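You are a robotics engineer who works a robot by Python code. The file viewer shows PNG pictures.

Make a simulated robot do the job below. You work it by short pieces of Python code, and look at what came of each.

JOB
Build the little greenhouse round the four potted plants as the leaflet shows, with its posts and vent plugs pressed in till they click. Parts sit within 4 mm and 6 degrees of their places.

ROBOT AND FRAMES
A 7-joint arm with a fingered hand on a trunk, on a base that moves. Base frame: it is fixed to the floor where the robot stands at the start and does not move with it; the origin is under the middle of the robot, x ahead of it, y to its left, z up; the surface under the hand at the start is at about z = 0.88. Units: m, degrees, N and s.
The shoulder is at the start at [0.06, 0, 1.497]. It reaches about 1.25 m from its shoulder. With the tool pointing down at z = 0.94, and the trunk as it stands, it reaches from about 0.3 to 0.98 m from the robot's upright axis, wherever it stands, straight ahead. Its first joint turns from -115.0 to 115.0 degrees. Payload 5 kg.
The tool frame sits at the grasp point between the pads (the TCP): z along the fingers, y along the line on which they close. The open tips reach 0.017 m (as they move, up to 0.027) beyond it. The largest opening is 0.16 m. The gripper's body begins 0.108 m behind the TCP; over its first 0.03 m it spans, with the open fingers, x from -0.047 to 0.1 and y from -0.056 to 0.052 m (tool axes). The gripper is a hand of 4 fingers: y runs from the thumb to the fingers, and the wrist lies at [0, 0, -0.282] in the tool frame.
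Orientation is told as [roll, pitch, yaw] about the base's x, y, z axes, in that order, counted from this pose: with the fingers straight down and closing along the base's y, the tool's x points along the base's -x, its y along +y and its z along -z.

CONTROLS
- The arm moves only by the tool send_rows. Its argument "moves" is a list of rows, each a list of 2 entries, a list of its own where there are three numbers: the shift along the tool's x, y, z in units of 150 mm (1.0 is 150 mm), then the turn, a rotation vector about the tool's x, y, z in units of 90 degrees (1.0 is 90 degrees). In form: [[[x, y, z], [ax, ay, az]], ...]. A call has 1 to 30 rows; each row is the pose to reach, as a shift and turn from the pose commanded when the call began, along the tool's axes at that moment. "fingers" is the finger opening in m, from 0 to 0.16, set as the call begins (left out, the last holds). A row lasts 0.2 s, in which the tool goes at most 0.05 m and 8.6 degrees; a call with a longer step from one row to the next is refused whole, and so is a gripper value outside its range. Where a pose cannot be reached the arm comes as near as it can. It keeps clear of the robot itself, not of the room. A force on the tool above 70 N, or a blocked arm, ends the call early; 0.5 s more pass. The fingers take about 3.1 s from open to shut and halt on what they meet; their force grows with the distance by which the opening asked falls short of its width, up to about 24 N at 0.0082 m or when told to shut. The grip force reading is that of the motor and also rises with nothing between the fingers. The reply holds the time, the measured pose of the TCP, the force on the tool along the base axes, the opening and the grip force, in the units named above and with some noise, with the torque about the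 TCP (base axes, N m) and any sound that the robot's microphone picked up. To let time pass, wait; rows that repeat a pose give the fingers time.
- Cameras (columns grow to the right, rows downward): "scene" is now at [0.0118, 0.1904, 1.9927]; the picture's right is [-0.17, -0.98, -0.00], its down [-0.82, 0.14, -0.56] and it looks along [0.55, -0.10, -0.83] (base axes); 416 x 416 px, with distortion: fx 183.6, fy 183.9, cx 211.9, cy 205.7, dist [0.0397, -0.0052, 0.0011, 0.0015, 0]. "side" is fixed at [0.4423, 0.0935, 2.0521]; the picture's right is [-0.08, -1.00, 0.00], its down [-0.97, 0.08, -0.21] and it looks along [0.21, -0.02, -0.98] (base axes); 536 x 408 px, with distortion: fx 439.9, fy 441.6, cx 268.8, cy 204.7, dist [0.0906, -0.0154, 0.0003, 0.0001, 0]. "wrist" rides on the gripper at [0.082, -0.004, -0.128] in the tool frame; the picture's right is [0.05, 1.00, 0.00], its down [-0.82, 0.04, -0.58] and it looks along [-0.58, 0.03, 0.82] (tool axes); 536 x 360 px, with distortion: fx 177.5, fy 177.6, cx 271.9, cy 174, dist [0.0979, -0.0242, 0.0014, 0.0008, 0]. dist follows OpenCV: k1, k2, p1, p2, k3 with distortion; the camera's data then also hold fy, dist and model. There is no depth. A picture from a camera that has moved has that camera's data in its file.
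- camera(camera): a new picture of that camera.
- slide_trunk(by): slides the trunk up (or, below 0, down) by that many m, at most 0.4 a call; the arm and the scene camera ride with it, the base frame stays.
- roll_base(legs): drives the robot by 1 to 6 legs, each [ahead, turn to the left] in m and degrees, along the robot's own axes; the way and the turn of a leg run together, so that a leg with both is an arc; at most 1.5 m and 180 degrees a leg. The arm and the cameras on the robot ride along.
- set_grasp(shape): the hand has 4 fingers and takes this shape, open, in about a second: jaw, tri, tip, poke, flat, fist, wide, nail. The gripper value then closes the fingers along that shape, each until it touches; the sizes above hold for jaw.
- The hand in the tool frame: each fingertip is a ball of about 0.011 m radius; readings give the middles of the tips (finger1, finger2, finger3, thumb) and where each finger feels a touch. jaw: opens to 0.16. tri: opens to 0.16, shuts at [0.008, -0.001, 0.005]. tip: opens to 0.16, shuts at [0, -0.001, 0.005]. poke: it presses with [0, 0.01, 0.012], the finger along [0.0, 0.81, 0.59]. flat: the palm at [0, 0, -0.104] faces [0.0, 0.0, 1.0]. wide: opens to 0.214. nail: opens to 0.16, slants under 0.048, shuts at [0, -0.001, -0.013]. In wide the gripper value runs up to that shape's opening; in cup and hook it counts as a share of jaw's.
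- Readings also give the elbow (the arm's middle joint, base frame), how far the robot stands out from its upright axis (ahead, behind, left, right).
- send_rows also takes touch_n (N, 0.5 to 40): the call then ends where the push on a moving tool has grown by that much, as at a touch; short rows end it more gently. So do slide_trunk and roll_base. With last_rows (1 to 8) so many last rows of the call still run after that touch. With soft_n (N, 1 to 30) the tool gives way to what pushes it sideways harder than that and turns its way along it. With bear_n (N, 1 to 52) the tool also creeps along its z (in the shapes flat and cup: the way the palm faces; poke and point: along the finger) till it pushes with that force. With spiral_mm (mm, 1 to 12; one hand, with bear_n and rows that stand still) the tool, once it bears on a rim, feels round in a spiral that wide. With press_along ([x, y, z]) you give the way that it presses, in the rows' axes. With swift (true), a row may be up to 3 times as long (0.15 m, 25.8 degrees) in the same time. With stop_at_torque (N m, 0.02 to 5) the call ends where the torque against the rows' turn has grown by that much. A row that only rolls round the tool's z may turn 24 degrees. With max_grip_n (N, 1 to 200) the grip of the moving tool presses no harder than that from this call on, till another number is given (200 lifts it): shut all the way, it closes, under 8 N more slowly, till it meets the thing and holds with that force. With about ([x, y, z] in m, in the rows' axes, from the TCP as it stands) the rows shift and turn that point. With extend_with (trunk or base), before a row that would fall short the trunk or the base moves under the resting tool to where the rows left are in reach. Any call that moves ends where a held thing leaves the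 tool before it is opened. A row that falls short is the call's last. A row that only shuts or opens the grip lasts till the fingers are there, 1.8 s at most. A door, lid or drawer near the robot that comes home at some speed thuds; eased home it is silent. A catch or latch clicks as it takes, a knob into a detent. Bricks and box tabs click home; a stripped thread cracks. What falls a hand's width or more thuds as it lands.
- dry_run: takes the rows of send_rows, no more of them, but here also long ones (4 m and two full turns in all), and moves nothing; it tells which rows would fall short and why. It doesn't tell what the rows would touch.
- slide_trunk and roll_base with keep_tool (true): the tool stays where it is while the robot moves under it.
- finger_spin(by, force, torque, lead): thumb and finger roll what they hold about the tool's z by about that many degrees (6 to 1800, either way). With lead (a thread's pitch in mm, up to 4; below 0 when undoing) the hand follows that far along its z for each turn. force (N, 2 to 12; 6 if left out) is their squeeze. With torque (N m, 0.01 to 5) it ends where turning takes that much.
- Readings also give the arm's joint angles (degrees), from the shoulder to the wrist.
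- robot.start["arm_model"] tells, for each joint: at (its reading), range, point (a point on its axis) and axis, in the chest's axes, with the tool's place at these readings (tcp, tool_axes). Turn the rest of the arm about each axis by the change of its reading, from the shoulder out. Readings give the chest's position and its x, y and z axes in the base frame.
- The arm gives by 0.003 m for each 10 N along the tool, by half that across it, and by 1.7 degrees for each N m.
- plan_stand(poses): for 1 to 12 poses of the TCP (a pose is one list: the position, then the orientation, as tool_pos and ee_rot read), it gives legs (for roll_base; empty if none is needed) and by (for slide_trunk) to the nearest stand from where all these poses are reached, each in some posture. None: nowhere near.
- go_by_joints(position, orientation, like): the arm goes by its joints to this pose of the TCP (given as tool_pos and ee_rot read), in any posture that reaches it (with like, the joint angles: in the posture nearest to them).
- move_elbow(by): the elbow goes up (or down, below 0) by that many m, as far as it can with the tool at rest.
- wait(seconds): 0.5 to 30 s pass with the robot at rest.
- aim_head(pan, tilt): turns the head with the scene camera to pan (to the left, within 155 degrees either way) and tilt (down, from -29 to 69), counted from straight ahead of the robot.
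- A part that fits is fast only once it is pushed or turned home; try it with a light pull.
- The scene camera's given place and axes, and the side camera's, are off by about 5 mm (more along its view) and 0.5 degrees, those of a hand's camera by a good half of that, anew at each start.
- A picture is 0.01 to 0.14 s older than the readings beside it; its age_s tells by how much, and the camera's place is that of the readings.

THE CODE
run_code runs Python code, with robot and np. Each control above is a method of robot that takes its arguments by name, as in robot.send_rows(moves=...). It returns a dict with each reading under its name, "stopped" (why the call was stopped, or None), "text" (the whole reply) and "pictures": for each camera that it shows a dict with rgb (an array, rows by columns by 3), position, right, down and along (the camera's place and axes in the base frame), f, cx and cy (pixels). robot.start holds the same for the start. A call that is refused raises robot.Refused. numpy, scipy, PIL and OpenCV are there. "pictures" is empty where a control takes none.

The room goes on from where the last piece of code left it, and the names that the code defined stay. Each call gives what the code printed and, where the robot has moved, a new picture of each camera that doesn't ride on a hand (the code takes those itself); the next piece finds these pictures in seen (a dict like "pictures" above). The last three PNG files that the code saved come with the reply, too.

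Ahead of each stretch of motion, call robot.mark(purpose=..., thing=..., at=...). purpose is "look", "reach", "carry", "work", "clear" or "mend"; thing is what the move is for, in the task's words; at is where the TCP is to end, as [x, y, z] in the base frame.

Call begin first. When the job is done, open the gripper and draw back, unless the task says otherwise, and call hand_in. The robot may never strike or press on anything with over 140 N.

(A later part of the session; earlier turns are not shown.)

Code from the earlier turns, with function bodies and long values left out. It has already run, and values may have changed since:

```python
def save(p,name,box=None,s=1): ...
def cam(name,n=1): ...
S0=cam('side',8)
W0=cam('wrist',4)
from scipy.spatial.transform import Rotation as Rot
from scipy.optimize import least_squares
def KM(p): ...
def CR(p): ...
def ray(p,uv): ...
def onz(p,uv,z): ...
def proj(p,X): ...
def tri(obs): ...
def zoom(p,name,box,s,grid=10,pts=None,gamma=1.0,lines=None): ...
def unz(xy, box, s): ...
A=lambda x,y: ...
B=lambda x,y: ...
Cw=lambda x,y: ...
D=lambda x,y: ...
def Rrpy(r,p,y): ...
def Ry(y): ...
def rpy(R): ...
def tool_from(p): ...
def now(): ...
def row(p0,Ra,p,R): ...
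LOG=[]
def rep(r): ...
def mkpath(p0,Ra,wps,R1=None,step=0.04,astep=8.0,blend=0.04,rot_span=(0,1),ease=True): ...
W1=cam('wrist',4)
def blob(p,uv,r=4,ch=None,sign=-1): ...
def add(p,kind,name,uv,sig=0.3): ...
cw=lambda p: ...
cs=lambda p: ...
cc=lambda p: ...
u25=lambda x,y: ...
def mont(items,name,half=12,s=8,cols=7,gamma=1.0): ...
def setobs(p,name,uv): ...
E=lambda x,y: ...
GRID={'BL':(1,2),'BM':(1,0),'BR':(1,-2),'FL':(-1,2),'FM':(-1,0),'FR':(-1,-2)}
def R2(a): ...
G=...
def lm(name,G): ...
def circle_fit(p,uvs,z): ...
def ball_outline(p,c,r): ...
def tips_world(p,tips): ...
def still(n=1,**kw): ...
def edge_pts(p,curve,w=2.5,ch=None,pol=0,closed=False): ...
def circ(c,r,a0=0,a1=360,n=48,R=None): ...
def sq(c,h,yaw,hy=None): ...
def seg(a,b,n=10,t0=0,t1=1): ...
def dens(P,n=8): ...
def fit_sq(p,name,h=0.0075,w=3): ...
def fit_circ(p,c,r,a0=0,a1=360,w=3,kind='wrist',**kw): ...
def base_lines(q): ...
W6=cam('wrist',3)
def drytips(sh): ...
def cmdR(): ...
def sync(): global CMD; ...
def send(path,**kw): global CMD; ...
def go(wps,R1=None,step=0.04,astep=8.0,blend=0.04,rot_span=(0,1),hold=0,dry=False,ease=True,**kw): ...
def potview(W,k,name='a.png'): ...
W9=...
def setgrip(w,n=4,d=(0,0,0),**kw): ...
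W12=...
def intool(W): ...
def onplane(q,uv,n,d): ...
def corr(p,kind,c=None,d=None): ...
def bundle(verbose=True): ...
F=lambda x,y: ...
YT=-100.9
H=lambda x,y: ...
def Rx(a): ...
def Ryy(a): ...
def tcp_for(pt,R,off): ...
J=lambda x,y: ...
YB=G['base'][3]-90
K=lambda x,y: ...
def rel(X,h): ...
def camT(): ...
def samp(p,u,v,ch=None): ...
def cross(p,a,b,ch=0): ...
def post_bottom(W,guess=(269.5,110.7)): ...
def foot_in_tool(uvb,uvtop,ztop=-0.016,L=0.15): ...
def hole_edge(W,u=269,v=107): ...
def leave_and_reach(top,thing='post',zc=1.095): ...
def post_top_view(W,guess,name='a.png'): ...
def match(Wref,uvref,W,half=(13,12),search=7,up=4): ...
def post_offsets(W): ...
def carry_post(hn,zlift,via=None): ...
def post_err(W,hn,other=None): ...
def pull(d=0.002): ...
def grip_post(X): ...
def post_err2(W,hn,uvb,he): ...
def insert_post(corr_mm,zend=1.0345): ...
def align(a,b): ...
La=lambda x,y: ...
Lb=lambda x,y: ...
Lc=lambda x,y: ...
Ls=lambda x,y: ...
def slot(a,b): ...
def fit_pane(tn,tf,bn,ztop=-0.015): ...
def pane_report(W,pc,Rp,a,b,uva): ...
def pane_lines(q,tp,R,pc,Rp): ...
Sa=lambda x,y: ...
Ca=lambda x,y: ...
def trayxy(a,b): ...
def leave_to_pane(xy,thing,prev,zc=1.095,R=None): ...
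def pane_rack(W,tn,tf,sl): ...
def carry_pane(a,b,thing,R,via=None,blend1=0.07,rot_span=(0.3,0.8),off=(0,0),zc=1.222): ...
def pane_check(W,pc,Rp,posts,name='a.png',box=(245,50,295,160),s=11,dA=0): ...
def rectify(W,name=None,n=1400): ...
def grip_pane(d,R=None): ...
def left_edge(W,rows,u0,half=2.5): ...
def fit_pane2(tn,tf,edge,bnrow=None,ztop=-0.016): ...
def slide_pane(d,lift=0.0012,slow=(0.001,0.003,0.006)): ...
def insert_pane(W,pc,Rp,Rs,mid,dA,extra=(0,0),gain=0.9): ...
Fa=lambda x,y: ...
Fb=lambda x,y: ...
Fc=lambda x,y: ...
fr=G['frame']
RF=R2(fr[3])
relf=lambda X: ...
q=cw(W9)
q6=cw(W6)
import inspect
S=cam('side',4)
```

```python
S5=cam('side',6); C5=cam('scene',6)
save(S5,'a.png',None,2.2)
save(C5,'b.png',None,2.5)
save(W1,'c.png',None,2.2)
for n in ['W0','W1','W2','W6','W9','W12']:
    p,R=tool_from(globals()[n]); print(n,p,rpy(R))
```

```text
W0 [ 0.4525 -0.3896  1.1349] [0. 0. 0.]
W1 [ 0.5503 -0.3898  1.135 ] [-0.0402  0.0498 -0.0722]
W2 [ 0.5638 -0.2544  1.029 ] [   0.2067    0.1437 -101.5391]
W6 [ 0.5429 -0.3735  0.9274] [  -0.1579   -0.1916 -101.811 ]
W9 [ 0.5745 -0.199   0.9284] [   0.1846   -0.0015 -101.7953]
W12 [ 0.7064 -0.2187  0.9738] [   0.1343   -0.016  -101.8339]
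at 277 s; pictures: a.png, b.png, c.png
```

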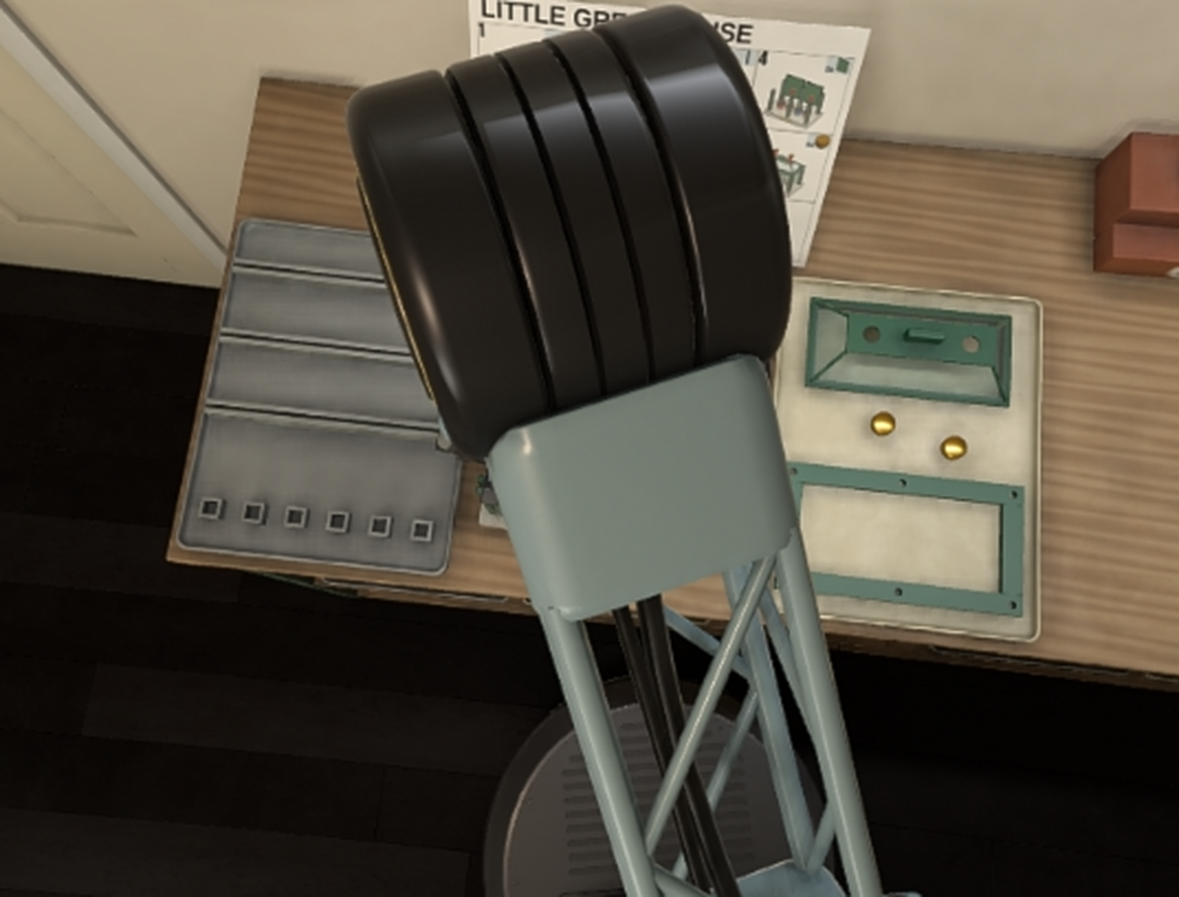

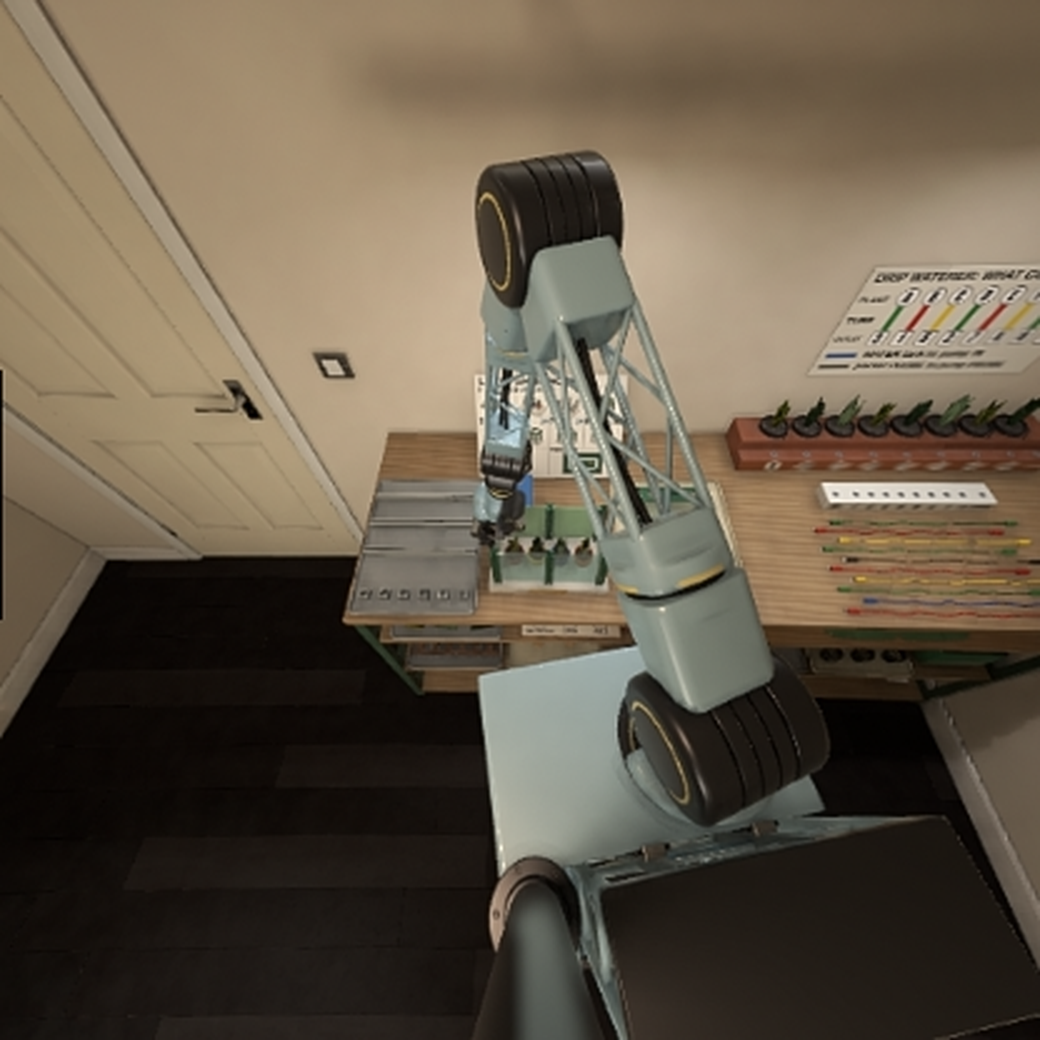

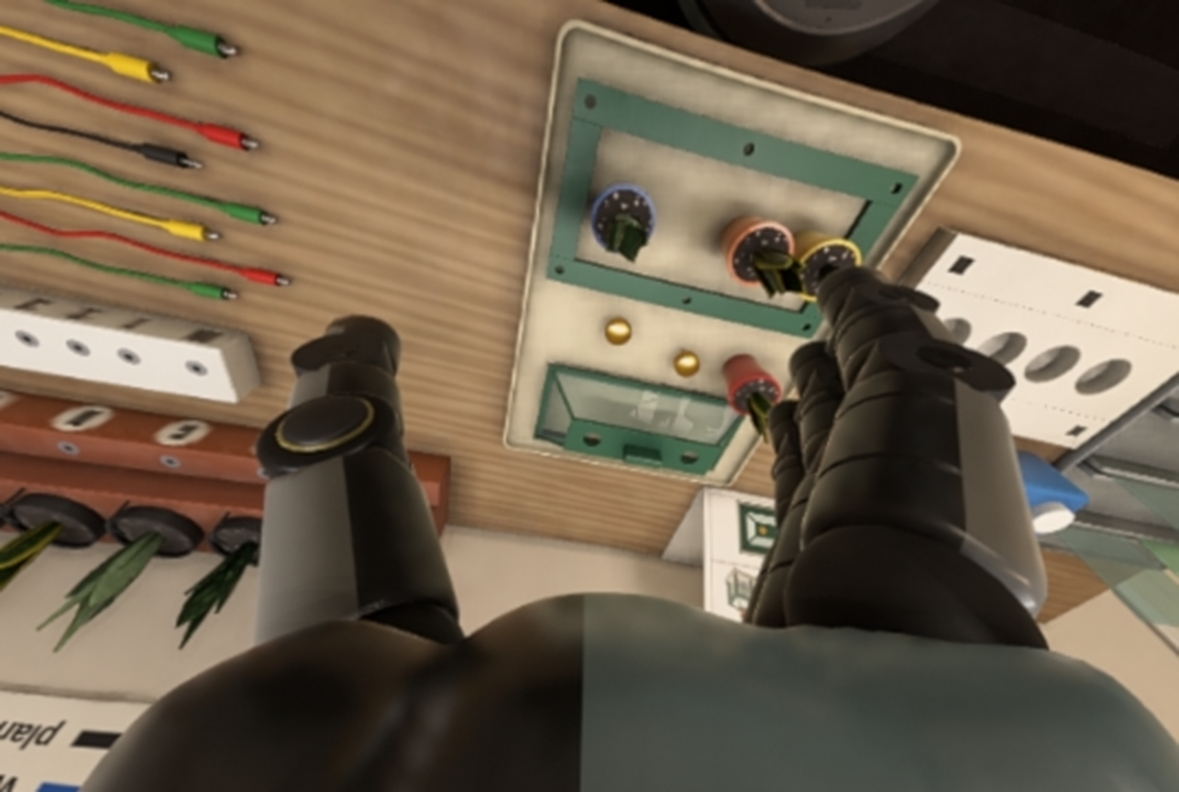

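```python
zoom(S0,'a.png',(205,0,405,130),6,grid=0)
save(W6,'b.png',None,2.2)
save(W12,'c.png',None,2.2)
```

```text
at 277 s; pictures: a.png, b.png, c.png
```

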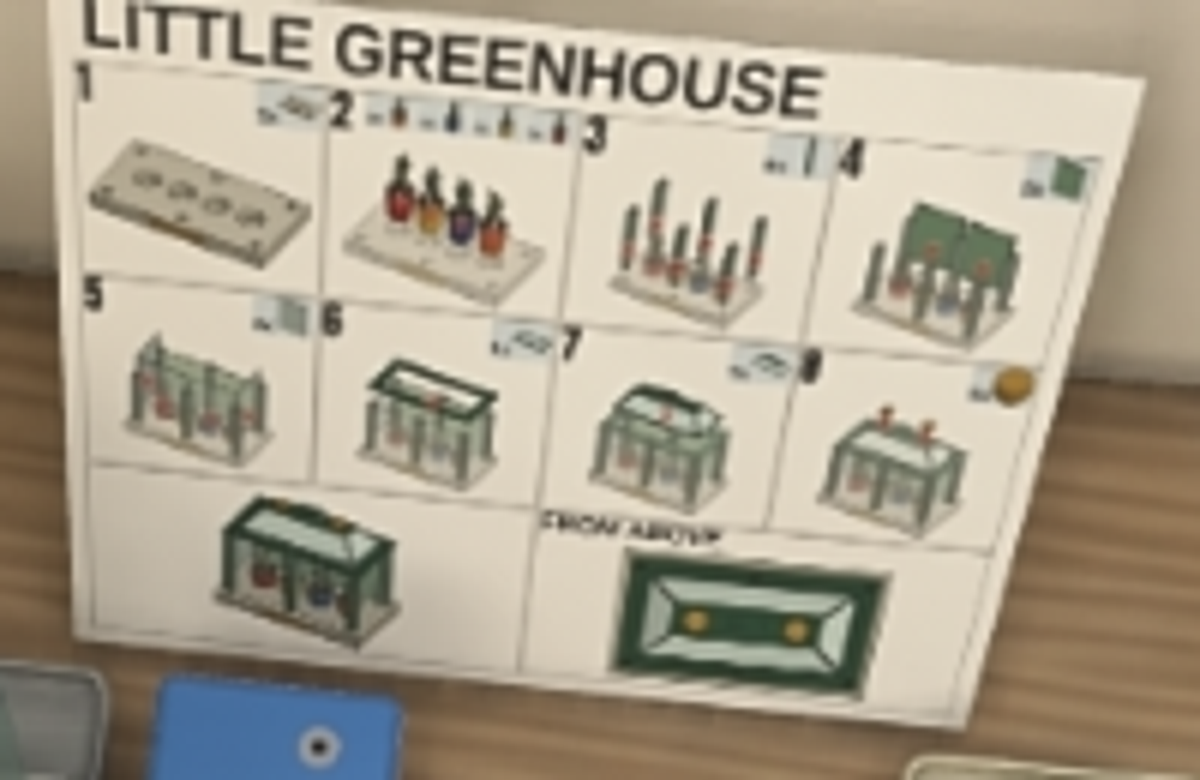

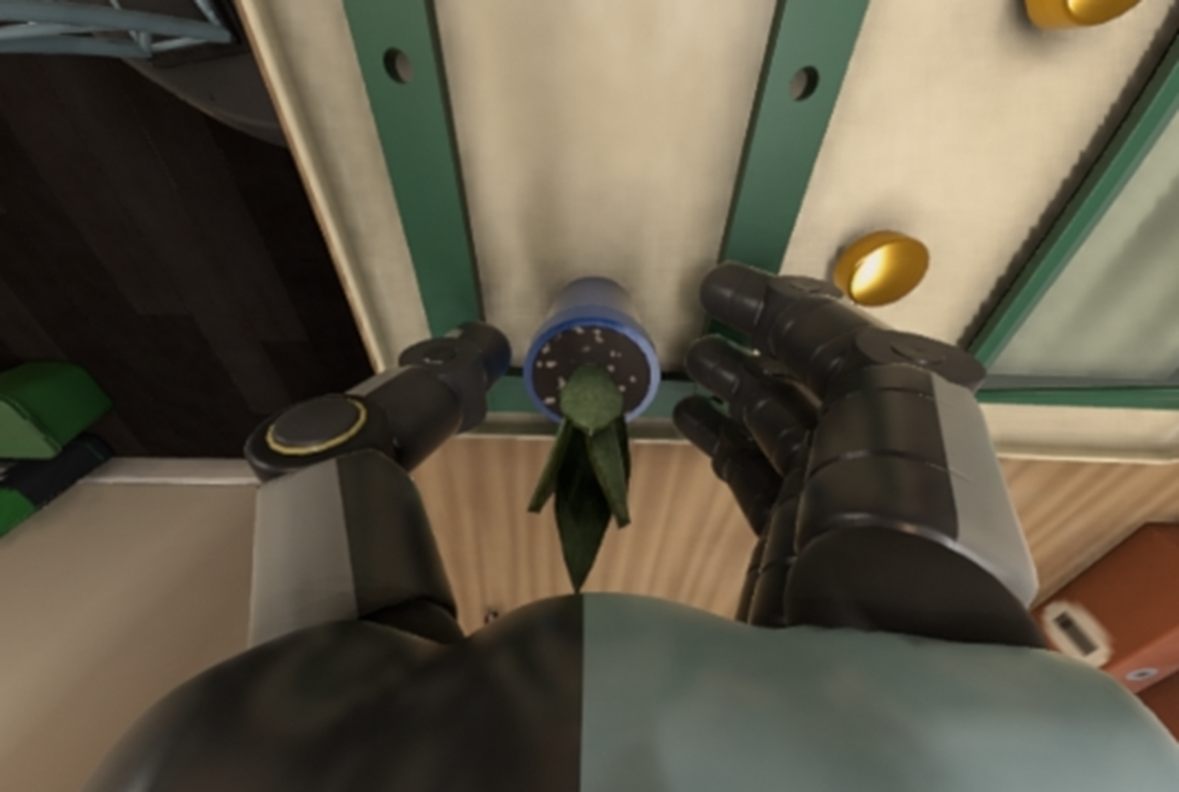

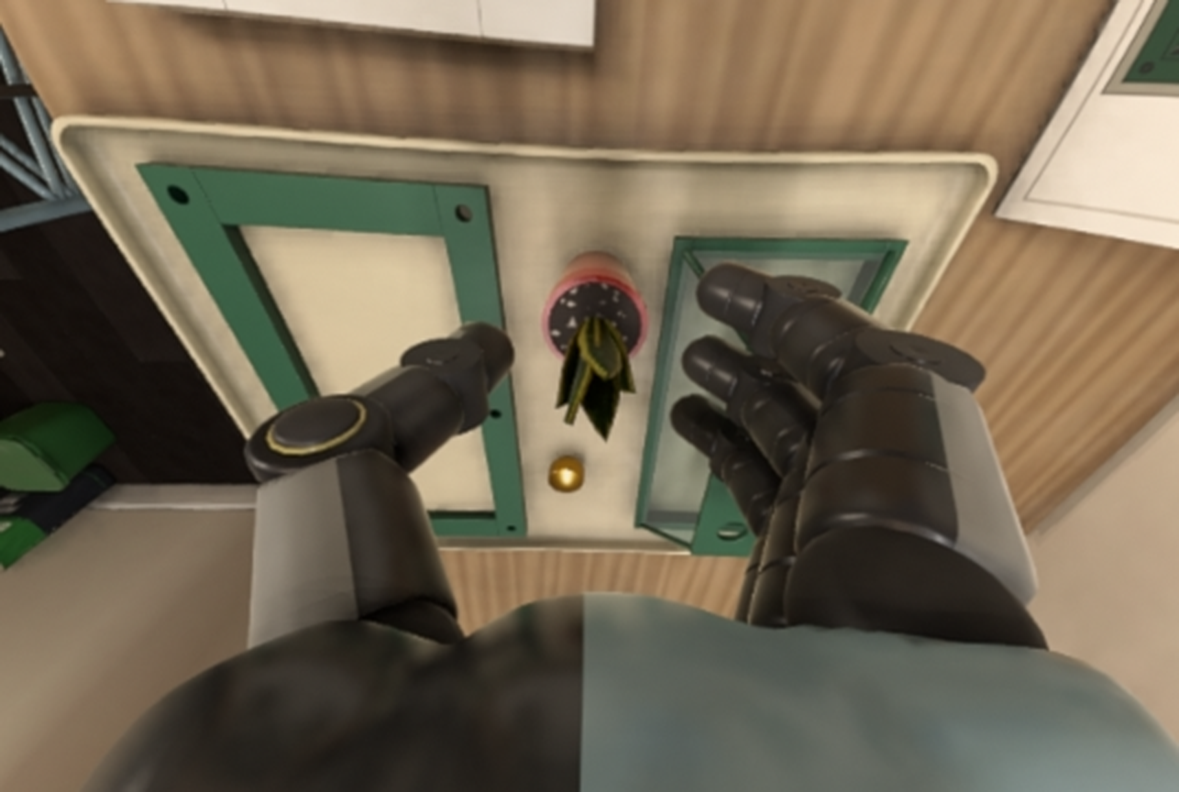

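```python
print([(j['at'],j['range']) for j in robot.start['arm_model']['joints']] if isinstance(robot.start['arm_model'],dict) and 'joints' in robot.start['arm_model'] else robot.start['arm_model'])
fr=G['frame']; b=G['base']
YF=fr[3]+90; YG=b[3]+90
def dr(poses):
    print(robot.dry_run(moves=[row(CMD[0],CMD[1],np.array(p),R) for p,R in poses])['text'])
dr([([0.69,0.176,1.11],CMD[1]),([0.62,-0.1,1.12],Ry(40)),([fr[0],fr[1],1.0],Ry(YF)),([fr[0],fr[1],0.902],Ry(YF)),([fr[0],fr[1],1.1],Ry(YF)),([b[0],b[1],1.1],Ry(YG)),([b[0],b[1],1.07],Ry(YG)),([0.786,-0.33,1.1],Ry(YF)),([0.786,-0.33,0.96],Ry(YF)),([b[0],b[1],1.17],Ry(YG))])
print(LOG[-1]['joint angles'])
for L in LOG[::12]: print(L['t'],L['tool_pos'],L['ee_rot'],L['joint angles'])
```

```text
{'at': [50.48, 42.0, 6.63, 119.66, -13.63, 19.03, -122.64], 'range': [[-112.0, 112.0], [-18.0, 155.0], [-147.0, 147.0], [2.0, 147.0], [-164.0, 164.0], [-115.0, 115.0], [-172.0, 172.0]], 'point': [[0.0599, 0.0002, -0.0999], [0.0599, 0.0002, 0.0001], [0.1237, -0.0771, 0.1114], [0.2966, -0.2789, 0.3424], [0.365, -0.3348, 0.2167], [0.4512, -0.3898, -0.0795], [0.4512, -0.3898, -0.1495]], 'axis': [[0.0001, -0.0001, -1.0], [0.7714, 0.6363, 0.0], [0.4257, -0.5161, 0.7433], [0.7117, 0.6983, 0.0772], [0.2749, -0.1757, -0.9453], [0.5393, 0.8421, 0.0003], [0.0003, 0.0002, -1.0]], 'slides': [False, False, False, False, False, False, False], 'tcp': [0.4513, -0.3898, -0.3612], 'tool_axes': [[-1.0, -0.0001, -0.0003], [-0.0001, 1.0, 0.0002], [0.0003, 0.0002, -1.0]]}
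every row is in reach
fingertips at the last pose, as now bent (base frame): [[0.652, 0.019, 1.163], [0.659, 0.048, 1.162], [0.664, 0.078, 1.163], [0.678, 0.044, 1.165]]
[-12.2, 53.1, 3.0, 117.4, 33.7, 7.1, -96.6]
1.7 [0.5503, -0.3892, 1.1342] [0.1, -0.1, 0.0] [50.5, 42.0, 6.6, 119.7, -13.6, 19.0, -122.6]
30.5 [0.5738, -0.2001, 0.9287] [0.1, 0.0, -101.9] [28.9, 64.5, 3.2, 121.9, 24.2, -7.1, -39.6]
57.3 [0.6082, 0.2815, 1.0354] [2.9, -0.2, -101.0] [-40.9, 52.5, -8.9, 120.9, 43.7, 6.9, 3.2]
84.6 [0.7278, 0.0345, 1.0366] [2.8, 0.0, -101.7] [-13.6, 54.0, -11.5, 115.8, 46.1, 11.5, -26.4]
113.1 [0.5724, -0.0643, 1.0373] [3.0, 0.1, -101.8] [16.7, 51.2, 8.0, 135.7, 33.1, -11.4, -32.7]
140.5 [0.6265, 0.1894, 1.0583] [2.8, -0.1, -102.1] [-27.2, 49.0, -5.0, 125.4, 30.7, 4.1, 5.5]
171.9 [0.9425, 0.4177, 1.0173] [4.5, 0.1, -101.0] [-39.2, 78.9, -23.7, 54.3, 27.5, 47.8, 27.3]
211.7 [0.6398, -0.08, 1.038] [5.7, -0.3, -12.4] [19.7, 51.7, 7.4, 125.4, 1.2, 3.0, -93.8]
263.2 [0.9155, 0.2758, 1.0179] [6.2, -0.1, -100.8] [-41.1, 73.4, -33.6, 77.3, 49.2, 38.1, 1.5]
at 277 s; pictures: scene, side
```

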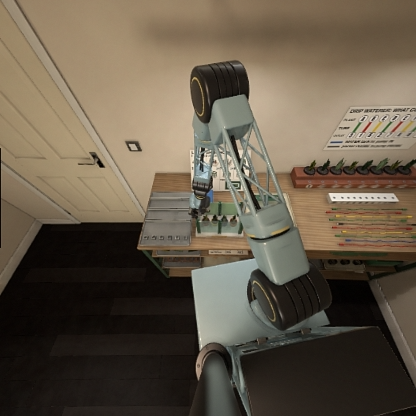

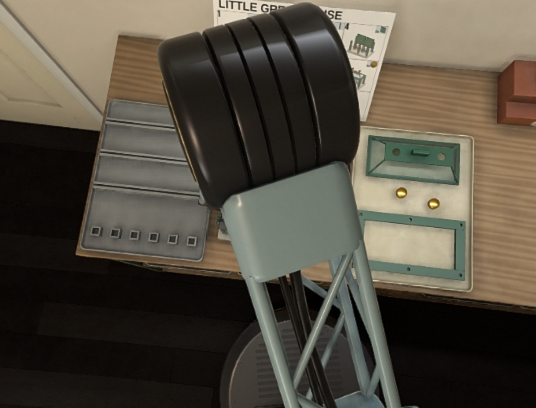

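```python
robot.mark(purpose='clear',thing='clear pane',at=[0.692,0.176,1.105])
setgrip(0.034,2,(0,0,0.0005))
p=CMD[0].copy()
go([[p[0],p[1],1.105]],step=0.03,ease=False)
tgt=np.array([fr[0],fr[1],0.945])+RF@np.array([0.002,0,0])
robot.mark(purpose='reach',thing='frame',at=[tgt[0],tgt[1],0.902])
r=go([[0.685,0.15,1.135],[0.575,-0.25,1.13],[tgt[0],tgt[1],1.02],tgt],Ry(YF),step=0.042,blend=[0.03,0.07,0.04],rot_span=(0.03,0.75),fingers=0.16)
print(r['fingertips'],r['elbow'])
W53=cam('wrist',6); save(W53,'a.png',None,2.2)
```

```text
stopped: None | t=278.6 tool_pos=[0.6929, 0.1756, 1.0374] ee_rot=[7.4, -0.3, -12.6] ft_force=[0.1, 0.9, 0.4] moment=[0.01, -0.01, 0.0] grip_width=0.0341 grasp_force=0.0
    joints allow a turn about the tool's z of : [300.0, -170.0]
   at [0.6938 0.1747 1.0354] [  7.21  -0.32 -12.61] err mm [ 1.5 -0.9 -2.4] joints [-12.2, 53.2, 3.0, 117.4, 33.7, 7.1, -96.6]
   tips [[0.0298, 0.0267, 0.0058], [-0.0004, 0.0268, 0.0075], [-0.0306, 0.0281, 0.0056], [0.0002, -0.0304, 0.004]]
stopped: None | t=279.8 tool_pos=[0.6935, 0.1753, 1.1045] ee_rot=[7.4, -0.2, -12.7] ft_force=[0.3, 0.0, 0.0] moment=[0.0, 0.02, 0.0] grip_width=0.034 grasp_force=0.0
    joints allow a turn about the tool's z of : [300.0, -170.0]
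   at [0.6952 0.1741 1.1039] [  7.24  -0.22 -12.65] err mm [ 2.9 -1.6 -1.1] joints [-15.5, 45.3, -0.8, 119.9, 31.8, 13.1, -93.2]
stopped: None | t=283.7 tool_pos=[0.5596, -0.2846, 0.9452] ee_rot=[0.2, 0.0, 79.3] ft_force=[-0.3, -0.5, -0.7] moment=[0.04, 0.02, 0.02] grip_width=0.1599 grasp_force=0.0
    joints allow a turn about the tool's z of : [360.0, -60.0]
   at [ 0.5618 -0.2849  0.9447] [ 0.2  -0.03 79.27] err mm [ 2.3  0.5 -0.3] joints [32.8, 62.8, -2.7, 118.9, -58.2, -2.8, -145.2]
[[0.0294, 0.0905, 0.0066], [0.0006, 0.0908, 0.0059], [-0.0301, 0.0899, 0.0054], [0.0001, -0.0927, 0.0045]] [0.5485, -0.2538, 1.6889]
at 284 s; pictures: scene, side, a.png
```

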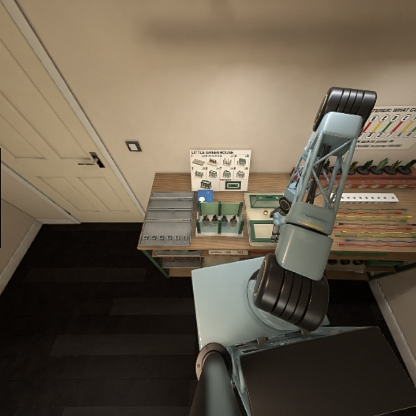

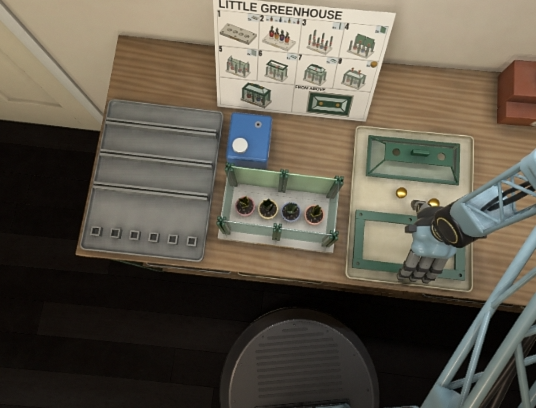

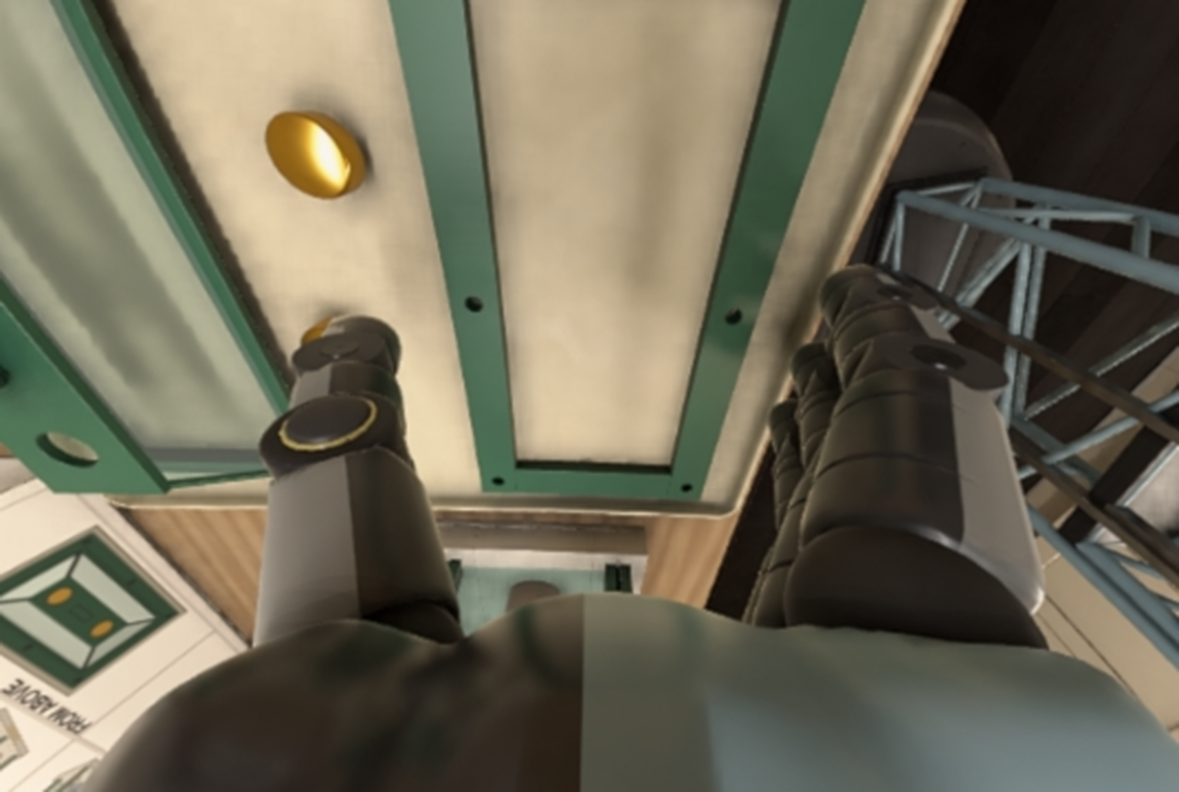

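```python
q=cw(W53); tp,Rt=tool_from(W53); print(tp,rpy(Rt),relf(tp))
L=[proj(q,dens(sq(fr[:3],0.0767,fr[3],0.1415),20)),proj(q,dens(sq(fr[:3],0.0527,fr[3],0.118),20))]
for n in ['fBL','fFL','fBM','fFM']:
    try: L.append(proj(q,circ(lm(n,G),0.0043)))
    except Exception as e: print(n,e,GRID)
L.append(proj(q,seg(fr[:3]+RF@[-0.1013,-0.09,0],fr[:3]+RF@[-0.1013,0.13,0],20)))
L.append(proj(q,seg(fr[:3]+RF@[-0.1055,-0.09,0],fr[:3]+RF@[-0.1055,0.13,0],20)))
L=[l[(np.abs(l)<2000).all(1)] for l in L]
zoom(W53,'a.png',(160,0,450,250),4,grid=0,lines=L)
S6=cam('side',8); zoom(S6,'b.png',(205,150,355,265),8,grid=0)
zoom(W53,'c.png',(0,220,110,330),8,grid=0)
```

```text
[ 0.5618 -0.2849  0.9447] [ 0.1993 -0.0288 79.27  ] [ 4.2  1.  50.8]
at 284 s; pictures: a.png, b.png, c.png
```

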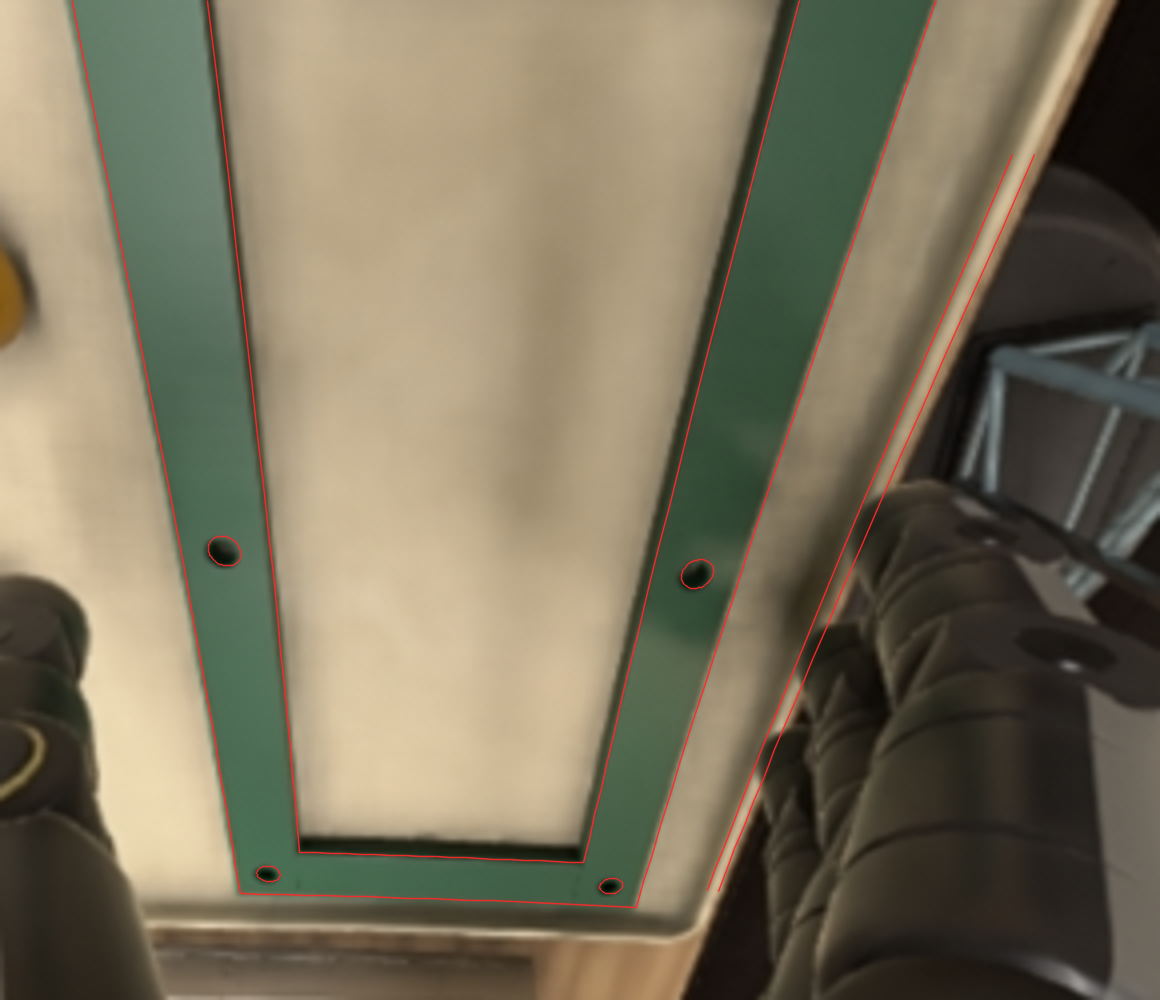

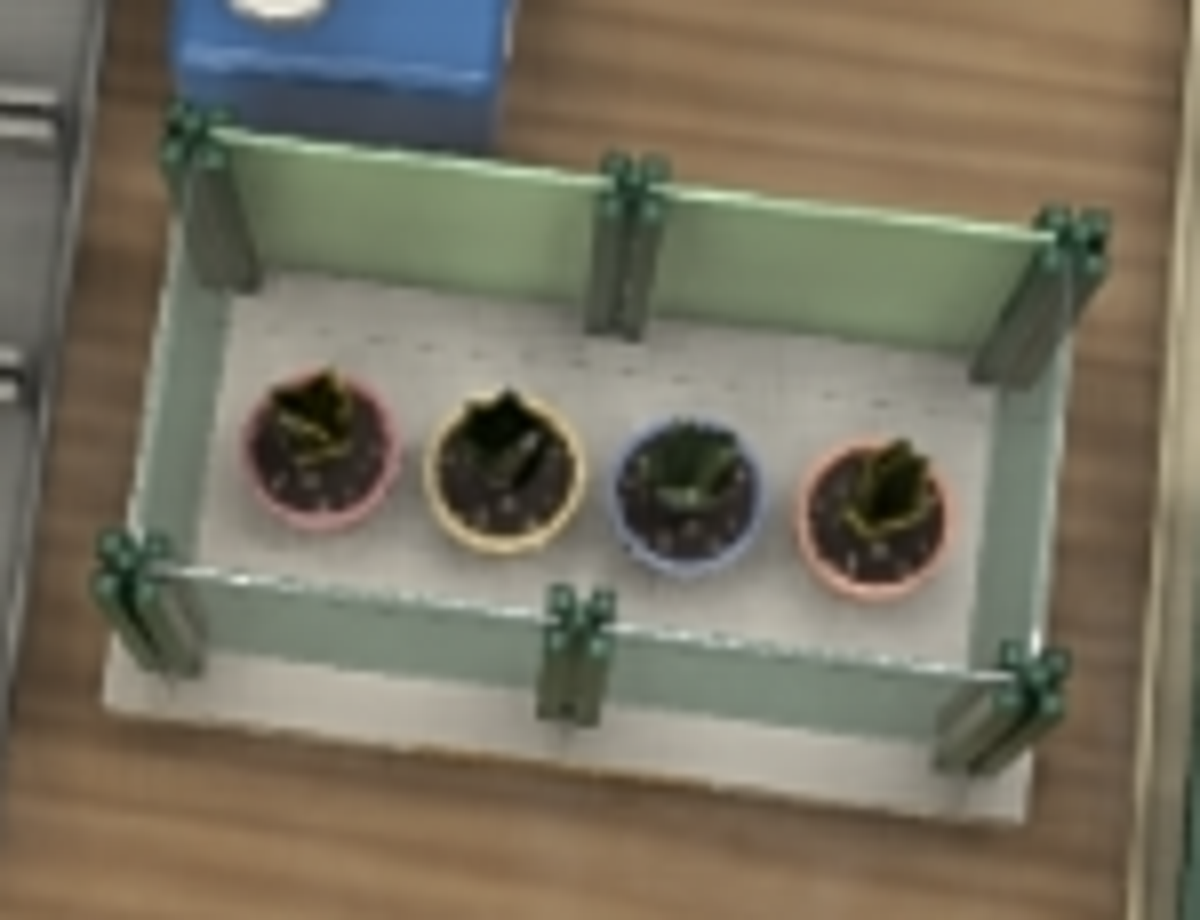

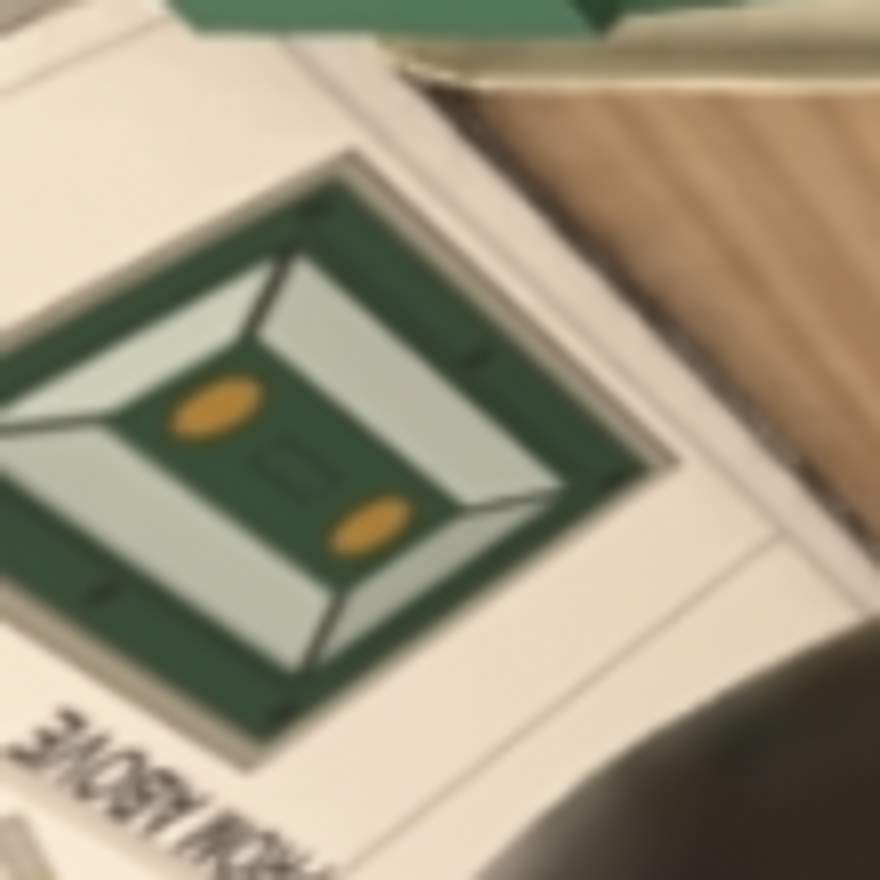

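```python
def fit_frame(W,c0,R0_,free='xyzw',show=None,w=2.0,segs=None,holes=('BM','FM','BL','FL')):
    """fit frame top-face pose (centre c, rot R) to edges in wrist picture"""
    q=cw(W); c=np.array(c0,float); R=R0_.copy()
    ox,oy,ix,iy=0.0767,0.1415,0.0527,0.118
    if segs is None: segs=[((ox,-0.08),(ox,0.135)),((-ox,-0.08),(-ox,0.135)),((ix,-0.08),(ix,0.11)),((-0.07,oy),(0.07,oy))]
    for it in range(3):
        obs=[]
        for a,b_ in segs:
            P=seg([*a,0],[*b_,0],30); uv=proj(q,c+P@R.T)
            ok=(uv[:,1]>3)&(uv[:,1]<355)
            e,s=edge_pts(W,uv[ok],w if it==0 else 1.2)
            d=np.array([*b_,0])-np.array([*a,0]); d/=np.linalg.norm(d); n=np.array([d[1],-d[0],0])
            obs.append((e,n,n@np.array([*a,0])))
        def res(v):
            cc_=c+v[:3]*1e-3; RR=R@Rot.from_rotvec(np.radians(v[3:])).as_matrix(); out=[]
            for e,n,d in obs:
                X=onplane(q,e,RR[:,2],RR[:,2]@cc_); out.append((((X-cc_)@RR)@n-d)*1e3)
            pri=[v[i]*(0.001 if k in free else 100) for i,k in enumerate('xyzuvw')]
            return np.r_[np.concatenate(out),pri]
        so=least_squares(res,np.zeros(6),loss='soft_l1',f_scale=0.2); v=so.x
        rr=res(v)[:-6]
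        c=c+v[:3]*1e-3; R=R@Rot.from_rotvec(np.radians(v[3:])).as_matrix()
    k=0
    for e,n,d in obs: print('   edge res mean/sd',rr[k:k+len(e)].mean().round(2),rr[k:k+len(e)].std().round(2)); k+=len(e)
    return c,R
c,R=fit_frame(W53,fr[:3],RF,'xyw'); print(relf(c),Rot.from_matrix(R).as_euler('xyz',degrees=True))
c2,R2f=fit_frame(W53,fr[:3],RF,'xyzuvw'); print(relf(c2),Rot.from_matrix(R2f).as_euler('xyz',degrees=True))
for n in ['fBM','fFM','fBL','fFL']:
    uv,cc_,r_=fit_circ(W53,lm(n,G),0.0043,w=1.5); print(n,relf(cc_),r_)
T=tips_world(W53,LOG[-1]['fingertips']); print(relf(T))
L=[ball_outline(q,T[i],0.011 if i<3 else 0.013) for i in range(4)]
zoom(W53,'a.png',(120,110,430,220),4,grid=0,lines=L,gamma=0.6)
for k in range(4):
    rr=robot.camera(camera='wrist'); print({k:rr[k] for k in rr if k in('tool_pos','ee_rot','t')},tool_from(rr['pictures']['wrist'])[0])
```

```text
edge res mean/sd 0.45 0.12
   edge res mean/sd -0.06 0.17
   edge res mean/sd -1.16 0.63
   edge res mean/sd -0.1 1.06
[0.7 3.9 0. ] [  0.0001  -0.0009 -10.6641]
   edge res mean/sd 0.63 0.42
   edge res mean/sd 0.04 0.14
   edge res mean/sd -0.82 0.41
   edge res mean/sd 0.0 0.58
[-0.5  3.1 -0.2] [  0.4227  -1.4333 -11.0394]
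fBM [65.9  0.7  0. ] 0.003967160149981746
fFM [-64.5   1.1   0. ] 0.0036729866348797395
fBL [ 66.  130.6   0. ] 0.00359563447664818
fFL [-64.1 130.7   0. ] 0.0034050845901412437
[[-86.4 -28.4  44.5]
 [-86.7   0.4  45.2]
 [-85.7  31.1  45.7]
 [ 96.9   0.8  46. ]]
{} [ 0.5618 -0.2849  0.9447]
{} [ 0.5618 -0.2849  0.9447]
{} [ 0.5618 -0.2849  0.9447]
{} [ 0.5618 -0.2849  0.9447]
at 284 s; pictures: a.png
```

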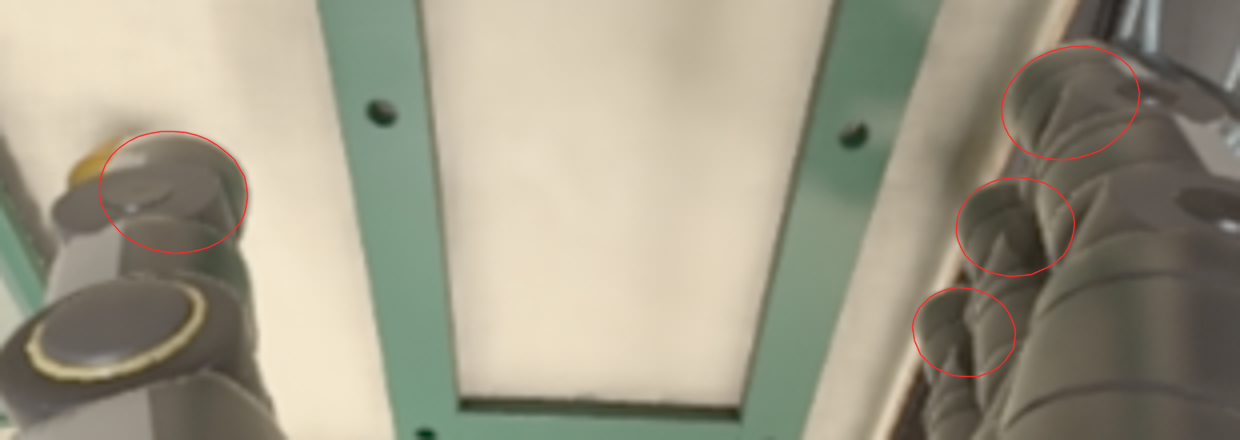

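```python
p=CMD[0]+RF@np.array([-0.0022,-0.0002,0])
RFr=Ry(YF-0.1)
r=go([[p[0],p[1],0.93],[p[0],p[1],0.8995]],RFr,step=0.005,blend=0.005,rot_span=(0,0.4),touch_n=3)
print(r['fingertips'],r.get('touch'))
W54=cam('wrist',6); q=cw(W54); print(relf(tool_from(W54)[0]))
for n in ['fBM','fFM','fBL','fFL']:
    try:
        uv,cc_,r_=fit_circ(W54,lm(n,G),0.004,w=2); print(n,relf(cc_),r_)
    except Exception as e: print(n,e)
save(W54,'a.png',None,2.2)
```

```text
stopped: stopped in row 11: the force on the tool changed by as much as was asked; the commanded pose now lies on the row's line, as far along as the tool got | t=286.6 tool_pos=[0.5583, -0.2842, 0.9032] ee_rot=[0.1, 0.1, 79.3] ft_force=[0.8, -0.3, 1.4] moment=[0.02, 0.02, 0.02] grip_width=0.1599 grasp_force=0.1
    touch : [[0.0299, 0.0915, 0.0161], [-0.0003, 0.0904, 0.0158], None, [-0.0003, -0.0936, 0.0163]]
    joints allow a turn about the tool's z of : [360.0, -80.0]
    stopped in row 11 : the force on the tool changed by as much as was asked; the commanded pose now lies on the row's line, as far along as the tool got
   sync cmd [ 0.5574 -0.2849  0.9011] [-0.   -0.   79.21]  meas-cmd mm [2.  0.6 0.7] [0.2  0.12 0.02]
   at [ 0.5595 -0.2843  0.9017] [ 0.2   0.12 79.23] err mm [2.  0.6 0.7] joints [29.7, 68.2, -5.9, 115.9, -54.1, -6.6, -147.2]
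[[0.0294, 0.0905, 0.0066], [0.0006, 0.0908, 0.0059], [-0.0302, 0.0917, 0.0062], [0.0001, -0.0927, 0.0045]] [[0.0299, 0.0915, 0.0161], [-0.0003, 0.0904, 0.0158], None, [-0.0003, -0.0936, 0.0163]]
[1.7 1.1 7.9]
fBM [65.1  0.5  0. ] 0.003995995026627244
fFM [-65.    0.9   0. ] 0.0039004505901315953
fBL [ 65.3 130.2   0. ] 0.0036590532368098085
fFL [-64.8 130.6   0. ] 0.0035627085218793257
at 287 s; pictures: scene, side, a.png
```

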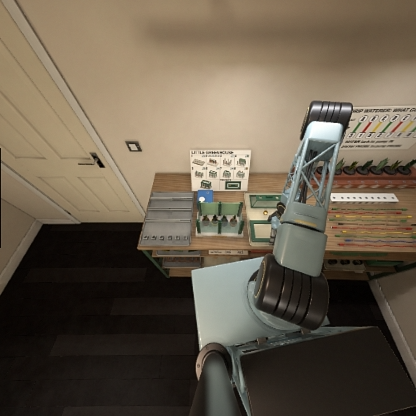

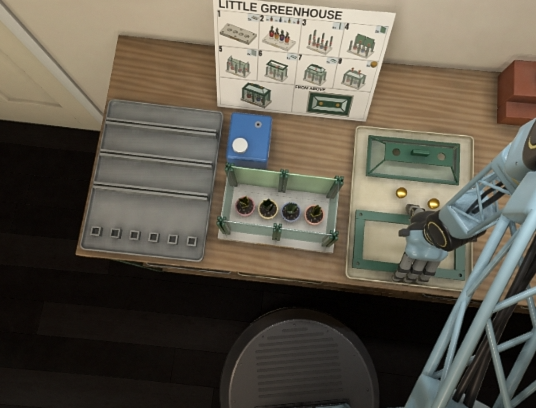

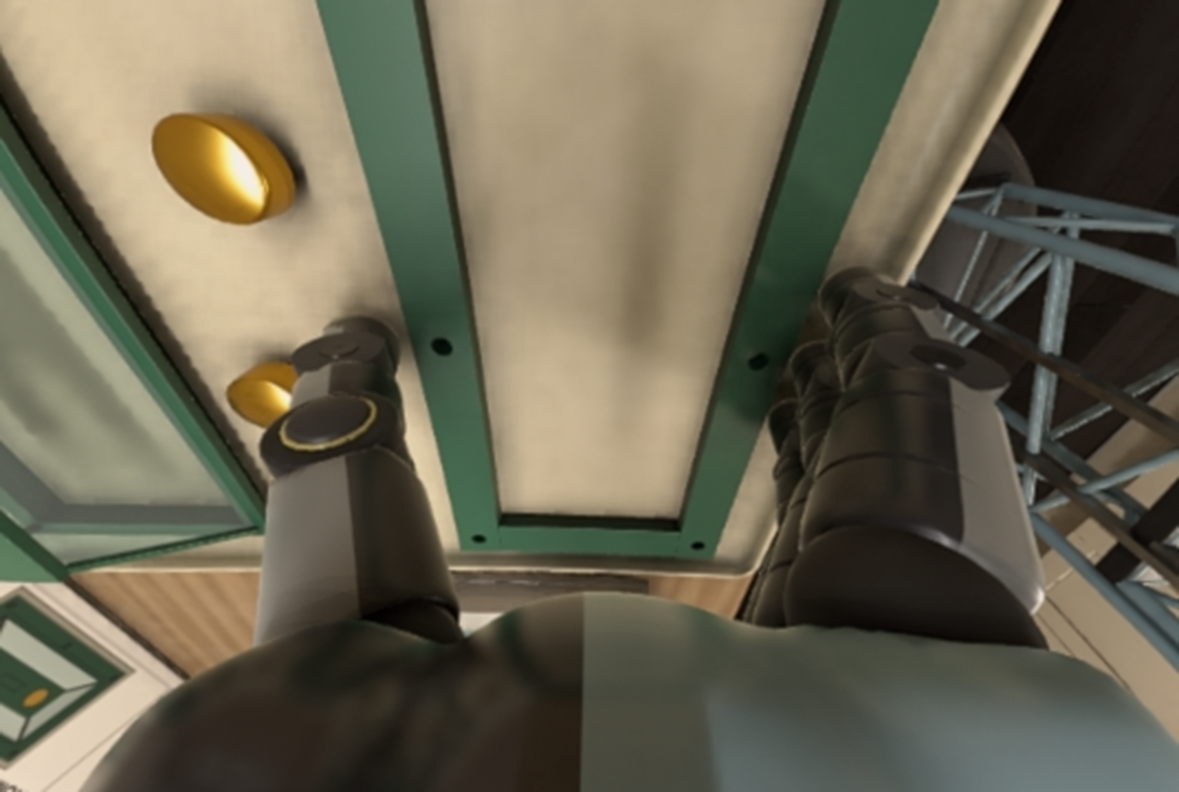

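```python
r=setgrip(0.14,5,RF@np.array([-0.0014,0,0.0003]),max_grip_n=14)
W55=cam('wrist',6)
def holes_in_tool(W,z=None,show=True):
    out={}
    for n in ['fBM','fFM','fBL','fFL']:
        uv,cc_,r_=fit_circ(W,lm(n,G),0.004,w=2); out[n]=uv
        print(n,uv.round(2),relf(cc_),round(r_*1e3,2))
    return out
H55=holes_in_tool(W55); print(relf(tool_from(W55)[0]))
```

```text
stopped: None | t=288.1 tool_pos=[0.5563, -0.2856, 0.9031] ee_rot=[0.1, 0.1, 79.3] ft_force=[1.6, 1.3, 3.4] moment=[-0.04, 0.03, -0.01] grip_width=0.1488 grasp_force=14.3
    touch : [[0.0294, 0.0782, 0.0087], [-0.0007, 0.0768, 0.0071], [-0.0299, 0.078, 0.0091], [0.0008, -0.0778, 0.0058]]
    joints allow a turn about the tool's z of : [360.0, -80.0]
   at [ 0.5584 -0.2855  0.9023] [ 0.    0.12 79.29] err mm [ 2.3 -0.9  1. ] joints [29.6, 68.3, -6.2, 116.0, -54.1, -7.0, -147.2]
   tips [[0.0295, 0.0841, 0.0072], [0.0, 0.0836, 0.0054], [-0.0301, 0.0841, 0.0069], [0.0011, -0.088, 0.0048]]
fBM [198.17 158.08] [66.8  0.6  0. ] 4.01
fFM [341.98 164.63] [-64.1   0.3   0. ] 3.95
fBL [216.02 245.  ] [ 66.4 131.3   0. ] 3.53
fFL [315.54 248.04] [-64.5 130.8   0. ] 3.53
[ 0.9 -0.3  8.4]
at 288 s; pictures: scene, side
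```

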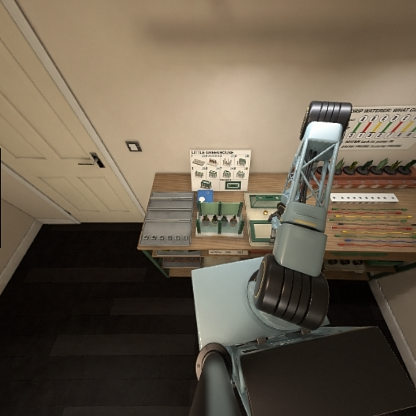

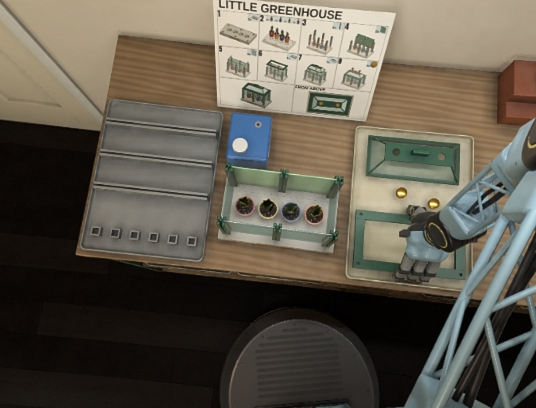

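```python
robot.mark(purpose='carry',thing='frame',at=[b[0],b[1],1.071])
p=CMD[0].copy()
r=send([(p+[0,0,d],CMD[1]) for d in (0.003,0.009,0.018,0.03,0.04)])
print(r['fingertips'])
W56=cam('wrist',6)
def hole_px(W,uv0,r=3):
    return np.array([blob(W,uv,r=r) for uv in uv0])
uv0=np.array([H55[n] for n in ['fBM','fFM','fBL','fFL']])
for Wx in (W55,W56):
    print([match(W55,uv,Wx,half=(6,6),search=5) for uv in uv0])
save(W56,'a.png',None,2.2)
```

```text
stopped: None | t=289.5 tool_pos=[0.5566, -0.285, 0.9425] ee_rot=[0.1, 0.1, 79.3] ft_force=[0.6, 0.0, -1.8] moment=[-0.02, 0.0, 0.02] grip_width=0.1485 grasp_force=14.0
    touch : [[0.0305, 0.0755, 0.0058], [0.0001, 0.0764, 0.0059], [-0.0304, 0.076, 0.0059], [0.0002, -0.078, 0.0065]]
    joints allow a turn about the tool's z of : [360.0, -60.0]
   at [ 0.5571 -0.2843  0.9403] [ 0.15  0.03 79.4 ] err mm [ 1.   0.3 -1.1] joints [31.7, 63.4, -4.1, 119.1, -56.2, -4.3, -146.7]
[[0.0295, 0.0841, 0.0072], [0.0, 0.0836, 0.0054], [-0.0306, 0.0838, 0.0069], [0.0011, -0.088, 0.0048]]
[(array([198.1716, 158.0762]), np.float32(1.0)), (array([341.9752, 164.6269]), np.float32(0.999998)), (array([216.0184, 245.0048]), np.float32(0.99999195)), (array([315.5446, 248.0399]), np.float32(1.0))]
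[(array([197.6716, 158.3262]), np.float32(0.8813878)), (array([341.7252, 164.8769]), np.float32(0.9770077)), (array([215.7684, 244.7548]), np.float32(0.99234086)), (array([315.2946, 248.2899]), np.float32(0.9491182))]
at 290 s; pictures: scene, side, a.png
```

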